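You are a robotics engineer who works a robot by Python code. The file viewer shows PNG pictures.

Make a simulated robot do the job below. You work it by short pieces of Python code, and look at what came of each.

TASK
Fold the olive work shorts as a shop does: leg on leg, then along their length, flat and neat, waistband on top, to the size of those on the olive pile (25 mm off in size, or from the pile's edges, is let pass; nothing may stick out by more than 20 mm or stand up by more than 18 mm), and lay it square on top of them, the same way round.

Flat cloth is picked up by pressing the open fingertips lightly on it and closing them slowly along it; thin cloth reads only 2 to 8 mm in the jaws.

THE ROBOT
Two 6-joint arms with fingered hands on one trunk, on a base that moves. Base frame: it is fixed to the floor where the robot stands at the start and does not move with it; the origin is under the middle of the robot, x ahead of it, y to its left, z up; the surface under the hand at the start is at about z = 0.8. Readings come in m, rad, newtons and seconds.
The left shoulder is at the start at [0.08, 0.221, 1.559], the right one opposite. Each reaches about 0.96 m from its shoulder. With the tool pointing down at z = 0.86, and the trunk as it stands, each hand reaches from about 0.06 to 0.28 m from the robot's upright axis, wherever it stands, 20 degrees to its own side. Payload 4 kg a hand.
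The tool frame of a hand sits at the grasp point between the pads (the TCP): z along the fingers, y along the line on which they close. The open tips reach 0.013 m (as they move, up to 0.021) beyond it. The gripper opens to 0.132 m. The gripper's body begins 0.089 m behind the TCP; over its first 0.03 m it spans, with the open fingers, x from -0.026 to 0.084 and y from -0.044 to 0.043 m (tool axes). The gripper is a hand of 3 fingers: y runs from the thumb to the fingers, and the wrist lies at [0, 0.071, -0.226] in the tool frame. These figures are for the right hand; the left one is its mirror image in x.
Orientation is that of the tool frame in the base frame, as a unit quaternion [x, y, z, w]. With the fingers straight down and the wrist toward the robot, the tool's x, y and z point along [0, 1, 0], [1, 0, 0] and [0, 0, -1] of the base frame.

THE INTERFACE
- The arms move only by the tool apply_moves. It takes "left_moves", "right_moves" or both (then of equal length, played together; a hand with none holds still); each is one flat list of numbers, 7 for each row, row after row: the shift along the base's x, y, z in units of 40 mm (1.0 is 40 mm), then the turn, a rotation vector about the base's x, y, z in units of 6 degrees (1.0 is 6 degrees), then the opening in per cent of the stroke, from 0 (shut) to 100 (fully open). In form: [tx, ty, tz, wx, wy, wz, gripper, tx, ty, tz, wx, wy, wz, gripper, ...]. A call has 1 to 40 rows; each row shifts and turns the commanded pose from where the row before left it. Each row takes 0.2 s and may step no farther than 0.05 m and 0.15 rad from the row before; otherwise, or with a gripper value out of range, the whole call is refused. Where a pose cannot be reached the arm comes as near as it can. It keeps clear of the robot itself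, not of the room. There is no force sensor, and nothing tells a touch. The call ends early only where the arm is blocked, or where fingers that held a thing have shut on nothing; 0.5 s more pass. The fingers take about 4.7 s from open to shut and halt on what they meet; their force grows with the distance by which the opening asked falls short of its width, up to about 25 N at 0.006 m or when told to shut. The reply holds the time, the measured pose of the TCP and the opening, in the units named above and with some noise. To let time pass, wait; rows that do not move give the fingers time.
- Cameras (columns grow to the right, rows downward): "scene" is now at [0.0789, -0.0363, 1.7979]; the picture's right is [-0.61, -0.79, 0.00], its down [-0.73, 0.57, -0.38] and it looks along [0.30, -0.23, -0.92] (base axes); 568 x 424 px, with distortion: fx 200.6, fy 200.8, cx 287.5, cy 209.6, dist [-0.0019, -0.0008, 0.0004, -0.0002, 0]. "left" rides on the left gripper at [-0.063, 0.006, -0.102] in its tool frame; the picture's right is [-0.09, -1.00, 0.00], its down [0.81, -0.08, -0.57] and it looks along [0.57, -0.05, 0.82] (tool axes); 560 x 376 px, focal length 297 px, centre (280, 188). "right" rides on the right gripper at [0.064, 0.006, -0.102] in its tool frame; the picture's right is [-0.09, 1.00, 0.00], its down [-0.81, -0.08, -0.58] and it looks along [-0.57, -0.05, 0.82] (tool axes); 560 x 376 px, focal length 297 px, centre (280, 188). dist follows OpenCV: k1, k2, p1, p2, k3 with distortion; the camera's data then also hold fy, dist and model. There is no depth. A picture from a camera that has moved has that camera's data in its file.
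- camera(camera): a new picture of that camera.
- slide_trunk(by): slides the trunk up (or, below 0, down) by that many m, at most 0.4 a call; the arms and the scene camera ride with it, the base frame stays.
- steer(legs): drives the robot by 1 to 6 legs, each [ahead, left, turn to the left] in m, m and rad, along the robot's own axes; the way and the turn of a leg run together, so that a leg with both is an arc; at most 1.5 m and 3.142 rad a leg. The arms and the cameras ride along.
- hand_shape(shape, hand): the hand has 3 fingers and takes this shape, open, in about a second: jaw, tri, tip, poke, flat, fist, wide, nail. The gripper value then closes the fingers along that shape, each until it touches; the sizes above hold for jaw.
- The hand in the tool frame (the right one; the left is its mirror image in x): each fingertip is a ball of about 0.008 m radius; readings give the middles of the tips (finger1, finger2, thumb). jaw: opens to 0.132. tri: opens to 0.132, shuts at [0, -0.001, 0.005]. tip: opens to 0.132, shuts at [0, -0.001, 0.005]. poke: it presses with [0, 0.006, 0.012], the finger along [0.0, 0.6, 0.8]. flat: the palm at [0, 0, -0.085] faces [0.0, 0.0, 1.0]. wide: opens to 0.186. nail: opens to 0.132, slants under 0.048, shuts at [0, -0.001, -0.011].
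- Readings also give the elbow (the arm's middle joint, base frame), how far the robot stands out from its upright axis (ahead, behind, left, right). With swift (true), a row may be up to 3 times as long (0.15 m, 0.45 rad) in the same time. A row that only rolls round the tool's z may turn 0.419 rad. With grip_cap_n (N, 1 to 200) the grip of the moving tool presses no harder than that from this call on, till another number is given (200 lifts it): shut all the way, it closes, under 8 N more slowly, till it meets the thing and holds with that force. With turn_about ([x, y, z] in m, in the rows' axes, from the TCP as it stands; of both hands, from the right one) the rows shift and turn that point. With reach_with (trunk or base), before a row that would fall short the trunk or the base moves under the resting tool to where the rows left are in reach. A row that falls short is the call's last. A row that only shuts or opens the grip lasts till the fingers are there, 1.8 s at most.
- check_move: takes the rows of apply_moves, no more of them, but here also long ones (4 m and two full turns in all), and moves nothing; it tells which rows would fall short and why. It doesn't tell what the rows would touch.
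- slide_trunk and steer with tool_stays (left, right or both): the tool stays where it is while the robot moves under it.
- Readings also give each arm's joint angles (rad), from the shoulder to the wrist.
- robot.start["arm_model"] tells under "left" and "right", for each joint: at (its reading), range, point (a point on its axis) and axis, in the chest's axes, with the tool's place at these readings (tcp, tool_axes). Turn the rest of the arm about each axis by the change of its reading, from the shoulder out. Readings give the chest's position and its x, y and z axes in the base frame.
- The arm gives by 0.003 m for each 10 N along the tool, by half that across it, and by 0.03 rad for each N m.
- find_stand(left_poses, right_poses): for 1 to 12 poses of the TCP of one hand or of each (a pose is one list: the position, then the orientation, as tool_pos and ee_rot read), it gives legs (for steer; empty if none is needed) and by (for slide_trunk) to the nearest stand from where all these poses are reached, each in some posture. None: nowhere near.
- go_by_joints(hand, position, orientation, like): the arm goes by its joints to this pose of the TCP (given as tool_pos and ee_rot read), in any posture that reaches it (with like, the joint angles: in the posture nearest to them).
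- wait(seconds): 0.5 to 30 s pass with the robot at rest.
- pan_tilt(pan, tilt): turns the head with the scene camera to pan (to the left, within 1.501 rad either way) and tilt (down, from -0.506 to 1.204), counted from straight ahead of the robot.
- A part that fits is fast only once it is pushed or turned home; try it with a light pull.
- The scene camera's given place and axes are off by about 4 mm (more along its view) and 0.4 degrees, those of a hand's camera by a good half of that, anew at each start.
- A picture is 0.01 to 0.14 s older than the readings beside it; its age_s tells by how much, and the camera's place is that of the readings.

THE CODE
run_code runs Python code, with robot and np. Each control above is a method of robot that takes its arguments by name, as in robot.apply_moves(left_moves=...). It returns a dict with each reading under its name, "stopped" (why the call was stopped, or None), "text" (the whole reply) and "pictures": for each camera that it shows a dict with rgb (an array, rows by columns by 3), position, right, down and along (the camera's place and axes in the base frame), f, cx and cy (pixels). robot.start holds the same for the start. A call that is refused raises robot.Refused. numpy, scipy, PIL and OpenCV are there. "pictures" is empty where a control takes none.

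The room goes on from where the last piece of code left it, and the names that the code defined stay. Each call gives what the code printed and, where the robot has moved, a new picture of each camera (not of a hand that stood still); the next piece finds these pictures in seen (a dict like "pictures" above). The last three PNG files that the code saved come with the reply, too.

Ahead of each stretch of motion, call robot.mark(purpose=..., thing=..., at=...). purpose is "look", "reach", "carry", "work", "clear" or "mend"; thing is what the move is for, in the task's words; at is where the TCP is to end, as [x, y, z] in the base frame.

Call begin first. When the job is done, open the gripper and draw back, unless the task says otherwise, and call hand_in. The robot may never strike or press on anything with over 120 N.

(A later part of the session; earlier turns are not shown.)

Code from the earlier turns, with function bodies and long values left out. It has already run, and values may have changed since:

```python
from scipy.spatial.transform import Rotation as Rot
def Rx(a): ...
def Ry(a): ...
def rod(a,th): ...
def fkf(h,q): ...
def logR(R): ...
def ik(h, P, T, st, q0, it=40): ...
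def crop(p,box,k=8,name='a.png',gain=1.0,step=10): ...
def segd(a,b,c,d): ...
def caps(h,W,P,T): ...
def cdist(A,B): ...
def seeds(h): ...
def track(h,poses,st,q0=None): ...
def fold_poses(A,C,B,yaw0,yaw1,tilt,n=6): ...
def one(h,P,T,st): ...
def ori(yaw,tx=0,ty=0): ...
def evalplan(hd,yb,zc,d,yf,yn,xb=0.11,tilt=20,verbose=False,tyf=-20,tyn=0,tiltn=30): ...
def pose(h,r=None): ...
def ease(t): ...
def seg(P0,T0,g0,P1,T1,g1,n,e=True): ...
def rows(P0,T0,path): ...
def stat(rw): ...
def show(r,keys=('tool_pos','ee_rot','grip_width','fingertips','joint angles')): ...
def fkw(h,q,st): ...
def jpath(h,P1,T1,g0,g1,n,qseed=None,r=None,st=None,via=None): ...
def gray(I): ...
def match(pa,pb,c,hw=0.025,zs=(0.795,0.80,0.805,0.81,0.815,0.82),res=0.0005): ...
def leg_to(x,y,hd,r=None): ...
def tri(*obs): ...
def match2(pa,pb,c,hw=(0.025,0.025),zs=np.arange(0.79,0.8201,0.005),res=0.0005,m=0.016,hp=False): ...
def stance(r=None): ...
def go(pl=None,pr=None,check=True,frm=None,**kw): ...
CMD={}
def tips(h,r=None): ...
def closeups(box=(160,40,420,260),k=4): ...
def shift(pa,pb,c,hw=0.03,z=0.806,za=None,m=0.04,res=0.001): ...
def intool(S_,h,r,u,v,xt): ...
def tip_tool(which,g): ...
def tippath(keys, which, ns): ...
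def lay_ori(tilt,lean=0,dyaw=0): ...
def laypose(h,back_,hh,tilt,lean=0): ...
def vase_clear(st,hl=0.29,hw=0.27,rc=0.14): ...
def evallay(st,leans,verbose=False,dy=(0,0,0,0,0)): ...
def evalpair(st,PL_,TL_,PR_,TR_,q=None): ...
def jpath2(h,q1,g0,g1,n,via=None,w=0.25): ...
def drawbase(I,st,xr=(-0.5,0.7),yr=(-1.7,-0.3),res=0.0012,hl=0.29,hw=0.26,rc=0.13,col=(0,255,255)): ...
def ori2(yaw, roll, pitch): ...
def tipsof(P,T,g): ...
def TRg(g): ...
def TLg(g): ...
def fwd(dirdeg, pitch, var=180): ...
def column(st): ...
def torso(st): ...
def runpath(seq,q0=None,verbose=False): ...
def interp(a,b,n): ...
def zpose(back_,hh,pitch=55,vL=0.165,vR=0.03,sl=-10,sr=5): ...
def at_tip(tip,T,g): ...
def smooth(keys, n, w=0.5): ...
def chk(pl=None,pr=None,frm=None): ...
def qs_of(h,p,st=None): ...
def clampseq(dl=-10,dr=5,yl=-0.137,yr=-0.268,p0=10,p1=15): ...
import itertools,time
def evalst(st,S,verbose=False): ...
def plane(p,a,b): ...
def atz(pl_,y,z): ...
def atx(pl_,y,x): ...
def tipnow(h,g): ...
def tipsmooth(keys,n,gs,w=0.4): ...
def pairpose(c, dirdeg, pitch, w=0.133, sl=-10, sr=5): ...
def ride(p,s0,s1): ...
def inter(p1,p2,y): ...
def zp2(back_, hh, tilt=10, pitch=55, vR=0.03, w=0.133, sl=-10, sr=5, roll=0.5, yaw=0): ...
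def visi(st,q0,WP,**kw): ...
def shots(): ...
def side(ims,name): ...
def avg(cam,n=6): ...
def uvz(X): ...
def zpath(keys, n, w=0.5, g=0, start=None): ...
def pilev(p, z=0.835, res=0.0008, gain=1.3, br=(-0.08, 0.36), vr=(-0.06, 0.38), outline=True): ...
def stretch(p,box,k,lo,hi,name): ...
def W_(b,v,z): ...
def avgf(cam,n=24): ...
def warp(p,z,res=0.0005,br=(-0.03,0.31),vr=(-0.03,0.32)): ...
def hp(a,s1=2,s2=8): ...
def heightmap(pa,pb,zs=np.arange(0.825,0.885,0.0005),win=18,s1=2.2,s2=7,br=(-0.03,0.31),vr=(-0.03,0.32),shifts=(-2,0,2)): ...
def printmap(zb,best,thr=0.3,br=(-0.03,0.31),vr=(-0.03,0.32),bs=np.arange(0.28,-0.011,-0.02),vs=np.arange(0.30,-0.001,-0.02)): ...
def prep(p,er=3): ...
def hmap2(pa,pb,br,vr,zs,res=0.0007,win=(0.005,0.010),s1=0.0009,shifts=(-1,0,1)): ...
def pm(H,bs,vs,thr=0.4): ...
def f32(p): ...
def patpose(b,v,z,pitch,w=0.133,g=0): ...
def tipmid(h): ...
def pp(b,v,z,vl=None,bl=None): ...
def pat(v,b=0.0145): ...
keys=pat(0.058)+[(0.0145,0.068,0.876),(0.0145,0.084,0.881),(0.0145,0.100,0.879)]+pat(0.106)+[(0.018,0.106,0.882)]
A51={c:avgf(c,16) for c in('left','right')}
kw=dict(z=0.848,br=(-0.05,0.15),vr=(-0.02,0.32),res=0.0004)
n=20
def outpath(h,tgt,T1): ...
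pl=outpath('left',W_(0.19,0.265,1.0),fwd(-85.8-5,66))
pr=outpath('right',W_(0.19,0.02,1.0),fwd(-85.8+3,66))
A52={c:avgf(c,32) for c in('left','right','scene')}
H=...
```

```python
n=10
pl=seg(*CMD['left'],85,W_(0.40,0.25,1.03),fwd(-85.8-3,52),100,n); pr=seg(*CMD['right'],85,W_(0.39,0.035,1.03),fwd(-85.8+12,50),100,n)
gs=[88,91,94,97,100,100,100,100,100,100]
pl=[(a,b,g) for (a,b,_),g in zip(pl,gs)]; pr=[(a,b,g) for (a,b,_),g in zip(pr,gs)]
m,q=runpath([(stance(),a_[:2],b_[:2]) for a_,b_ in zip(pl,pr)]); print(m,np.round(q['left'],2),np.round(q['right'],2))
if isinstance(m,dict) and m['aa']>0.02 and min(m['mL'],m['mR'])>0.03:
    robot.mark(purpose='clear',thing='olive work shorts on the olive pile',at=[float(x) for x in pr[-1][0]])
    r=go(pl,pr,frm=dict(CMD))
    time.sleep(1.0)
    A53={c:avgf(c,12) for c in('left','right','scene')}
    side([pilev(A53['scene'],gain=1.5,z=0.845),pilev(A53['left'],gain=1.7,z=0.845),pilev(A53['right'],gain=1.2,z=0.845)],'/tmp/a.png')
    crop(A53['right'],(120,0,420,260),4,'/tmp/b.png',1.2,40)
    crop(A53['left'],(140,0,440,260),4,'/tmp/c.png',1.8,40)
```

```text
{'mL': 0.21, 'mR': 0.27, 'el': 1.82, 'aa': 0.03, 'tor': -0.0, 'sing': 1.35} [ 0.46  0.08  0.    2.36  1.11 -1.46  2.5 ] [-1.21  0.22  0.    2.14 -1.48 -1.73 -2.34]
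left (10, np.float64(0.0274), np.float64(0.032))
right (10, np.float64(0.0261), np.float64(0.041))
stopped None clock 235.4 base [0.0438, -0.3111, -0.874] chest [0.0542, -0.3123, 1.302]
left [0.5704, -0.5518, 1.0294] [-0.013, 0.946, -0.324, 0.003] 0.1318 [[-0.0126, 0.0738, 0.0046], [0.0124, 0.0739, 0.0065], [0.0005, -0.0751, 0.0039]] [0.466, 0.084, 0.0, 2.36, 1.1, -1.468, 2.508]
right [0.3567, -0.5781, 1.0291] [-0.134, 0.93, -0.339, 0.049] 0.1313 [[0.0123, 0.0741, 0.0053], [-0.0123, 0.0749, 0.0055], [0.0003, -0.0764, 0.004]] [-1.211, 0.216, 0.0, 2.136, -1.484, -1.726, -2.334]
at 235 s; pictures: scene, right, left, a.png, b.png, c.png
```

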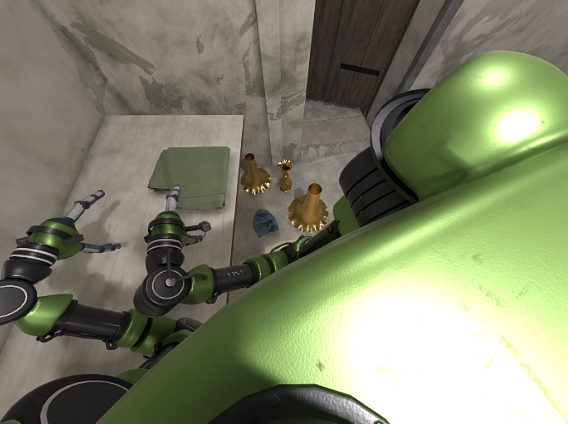

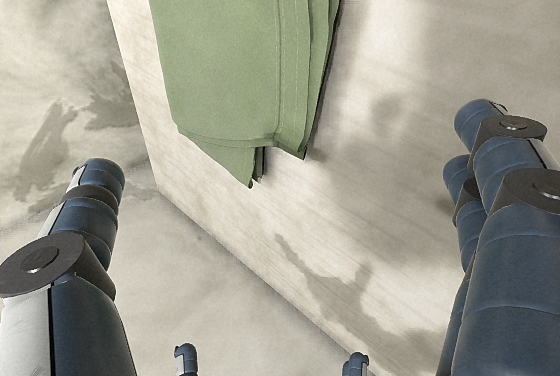

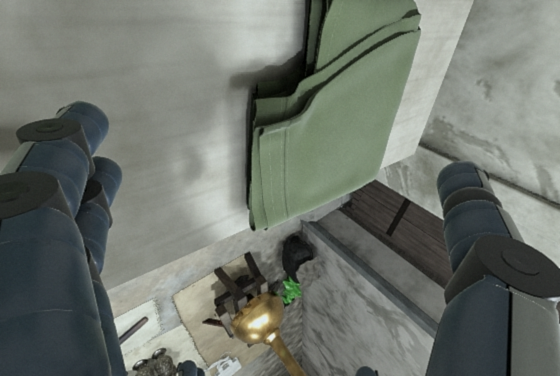

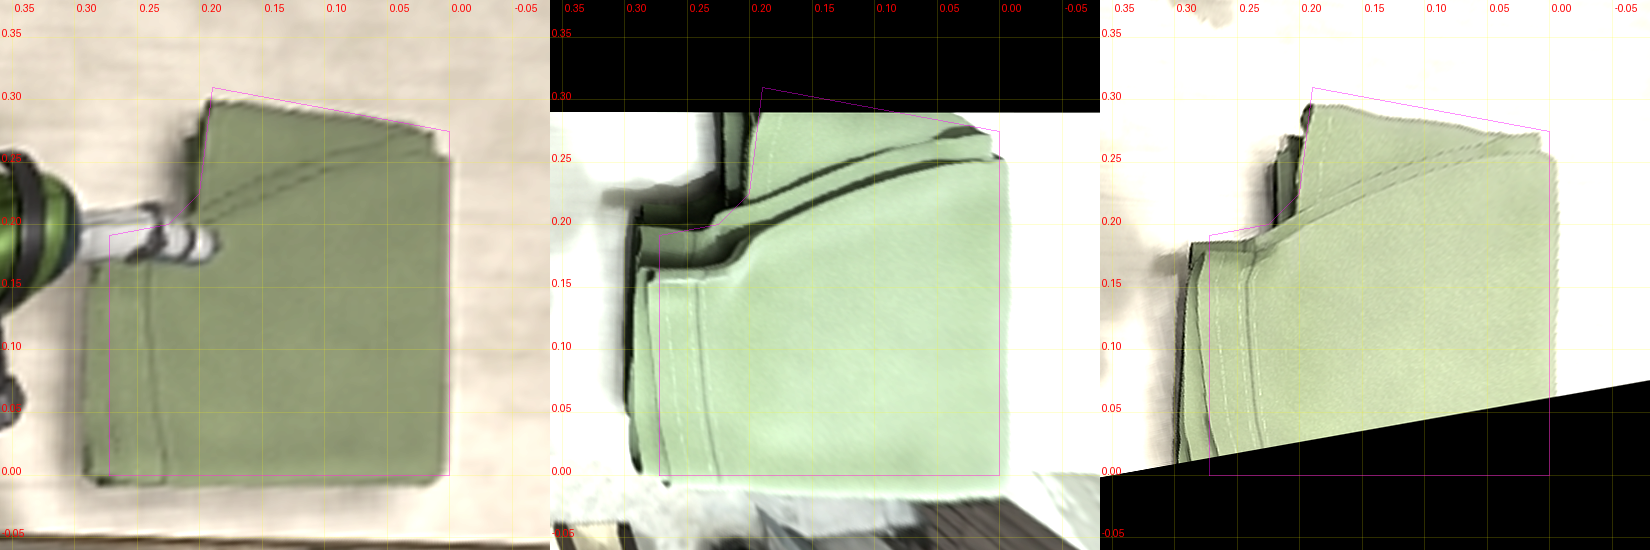

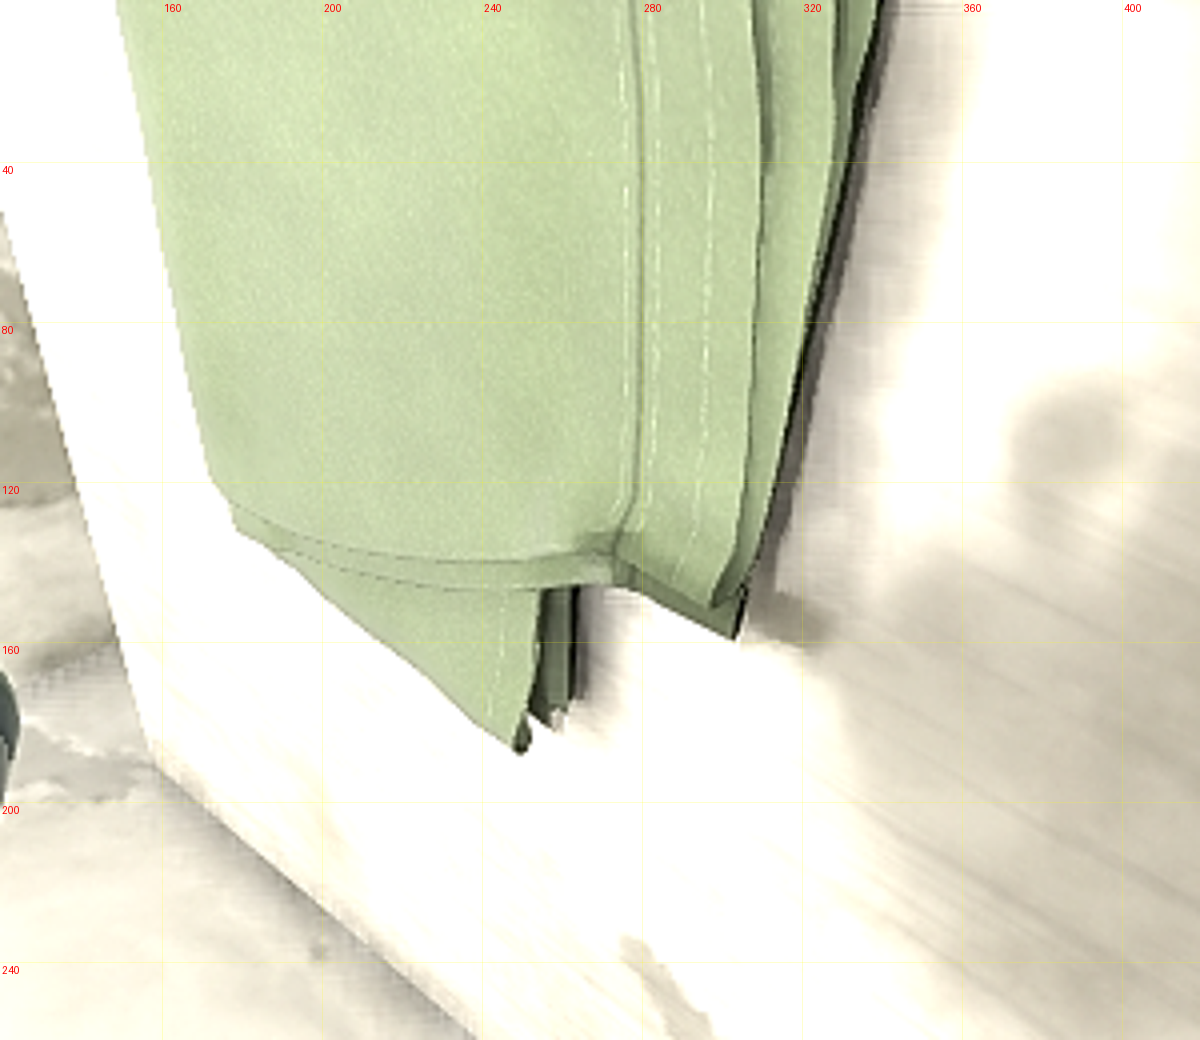

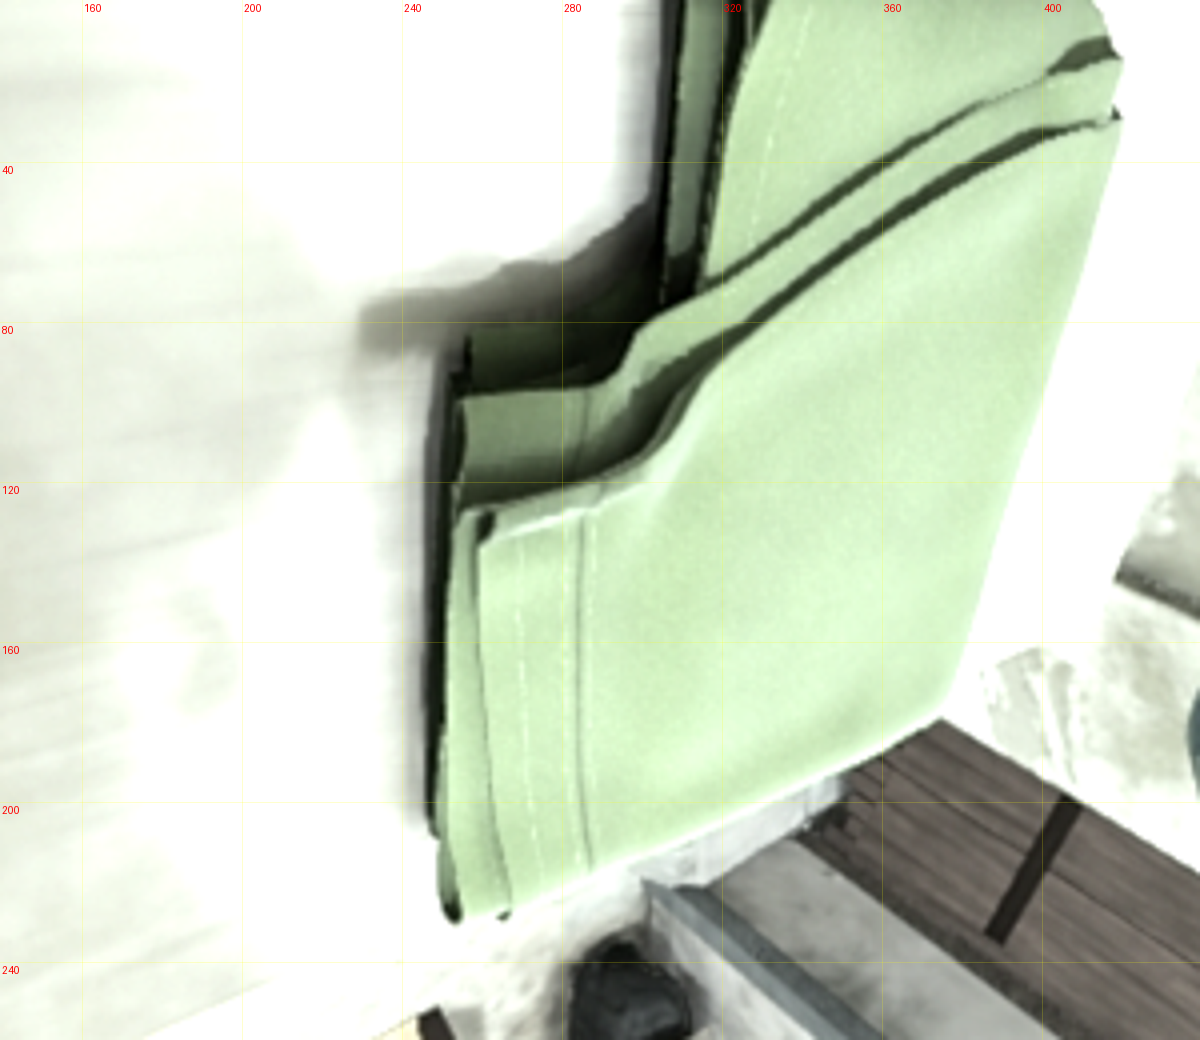

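Request:
hand_in()

```text
Handed in.
```

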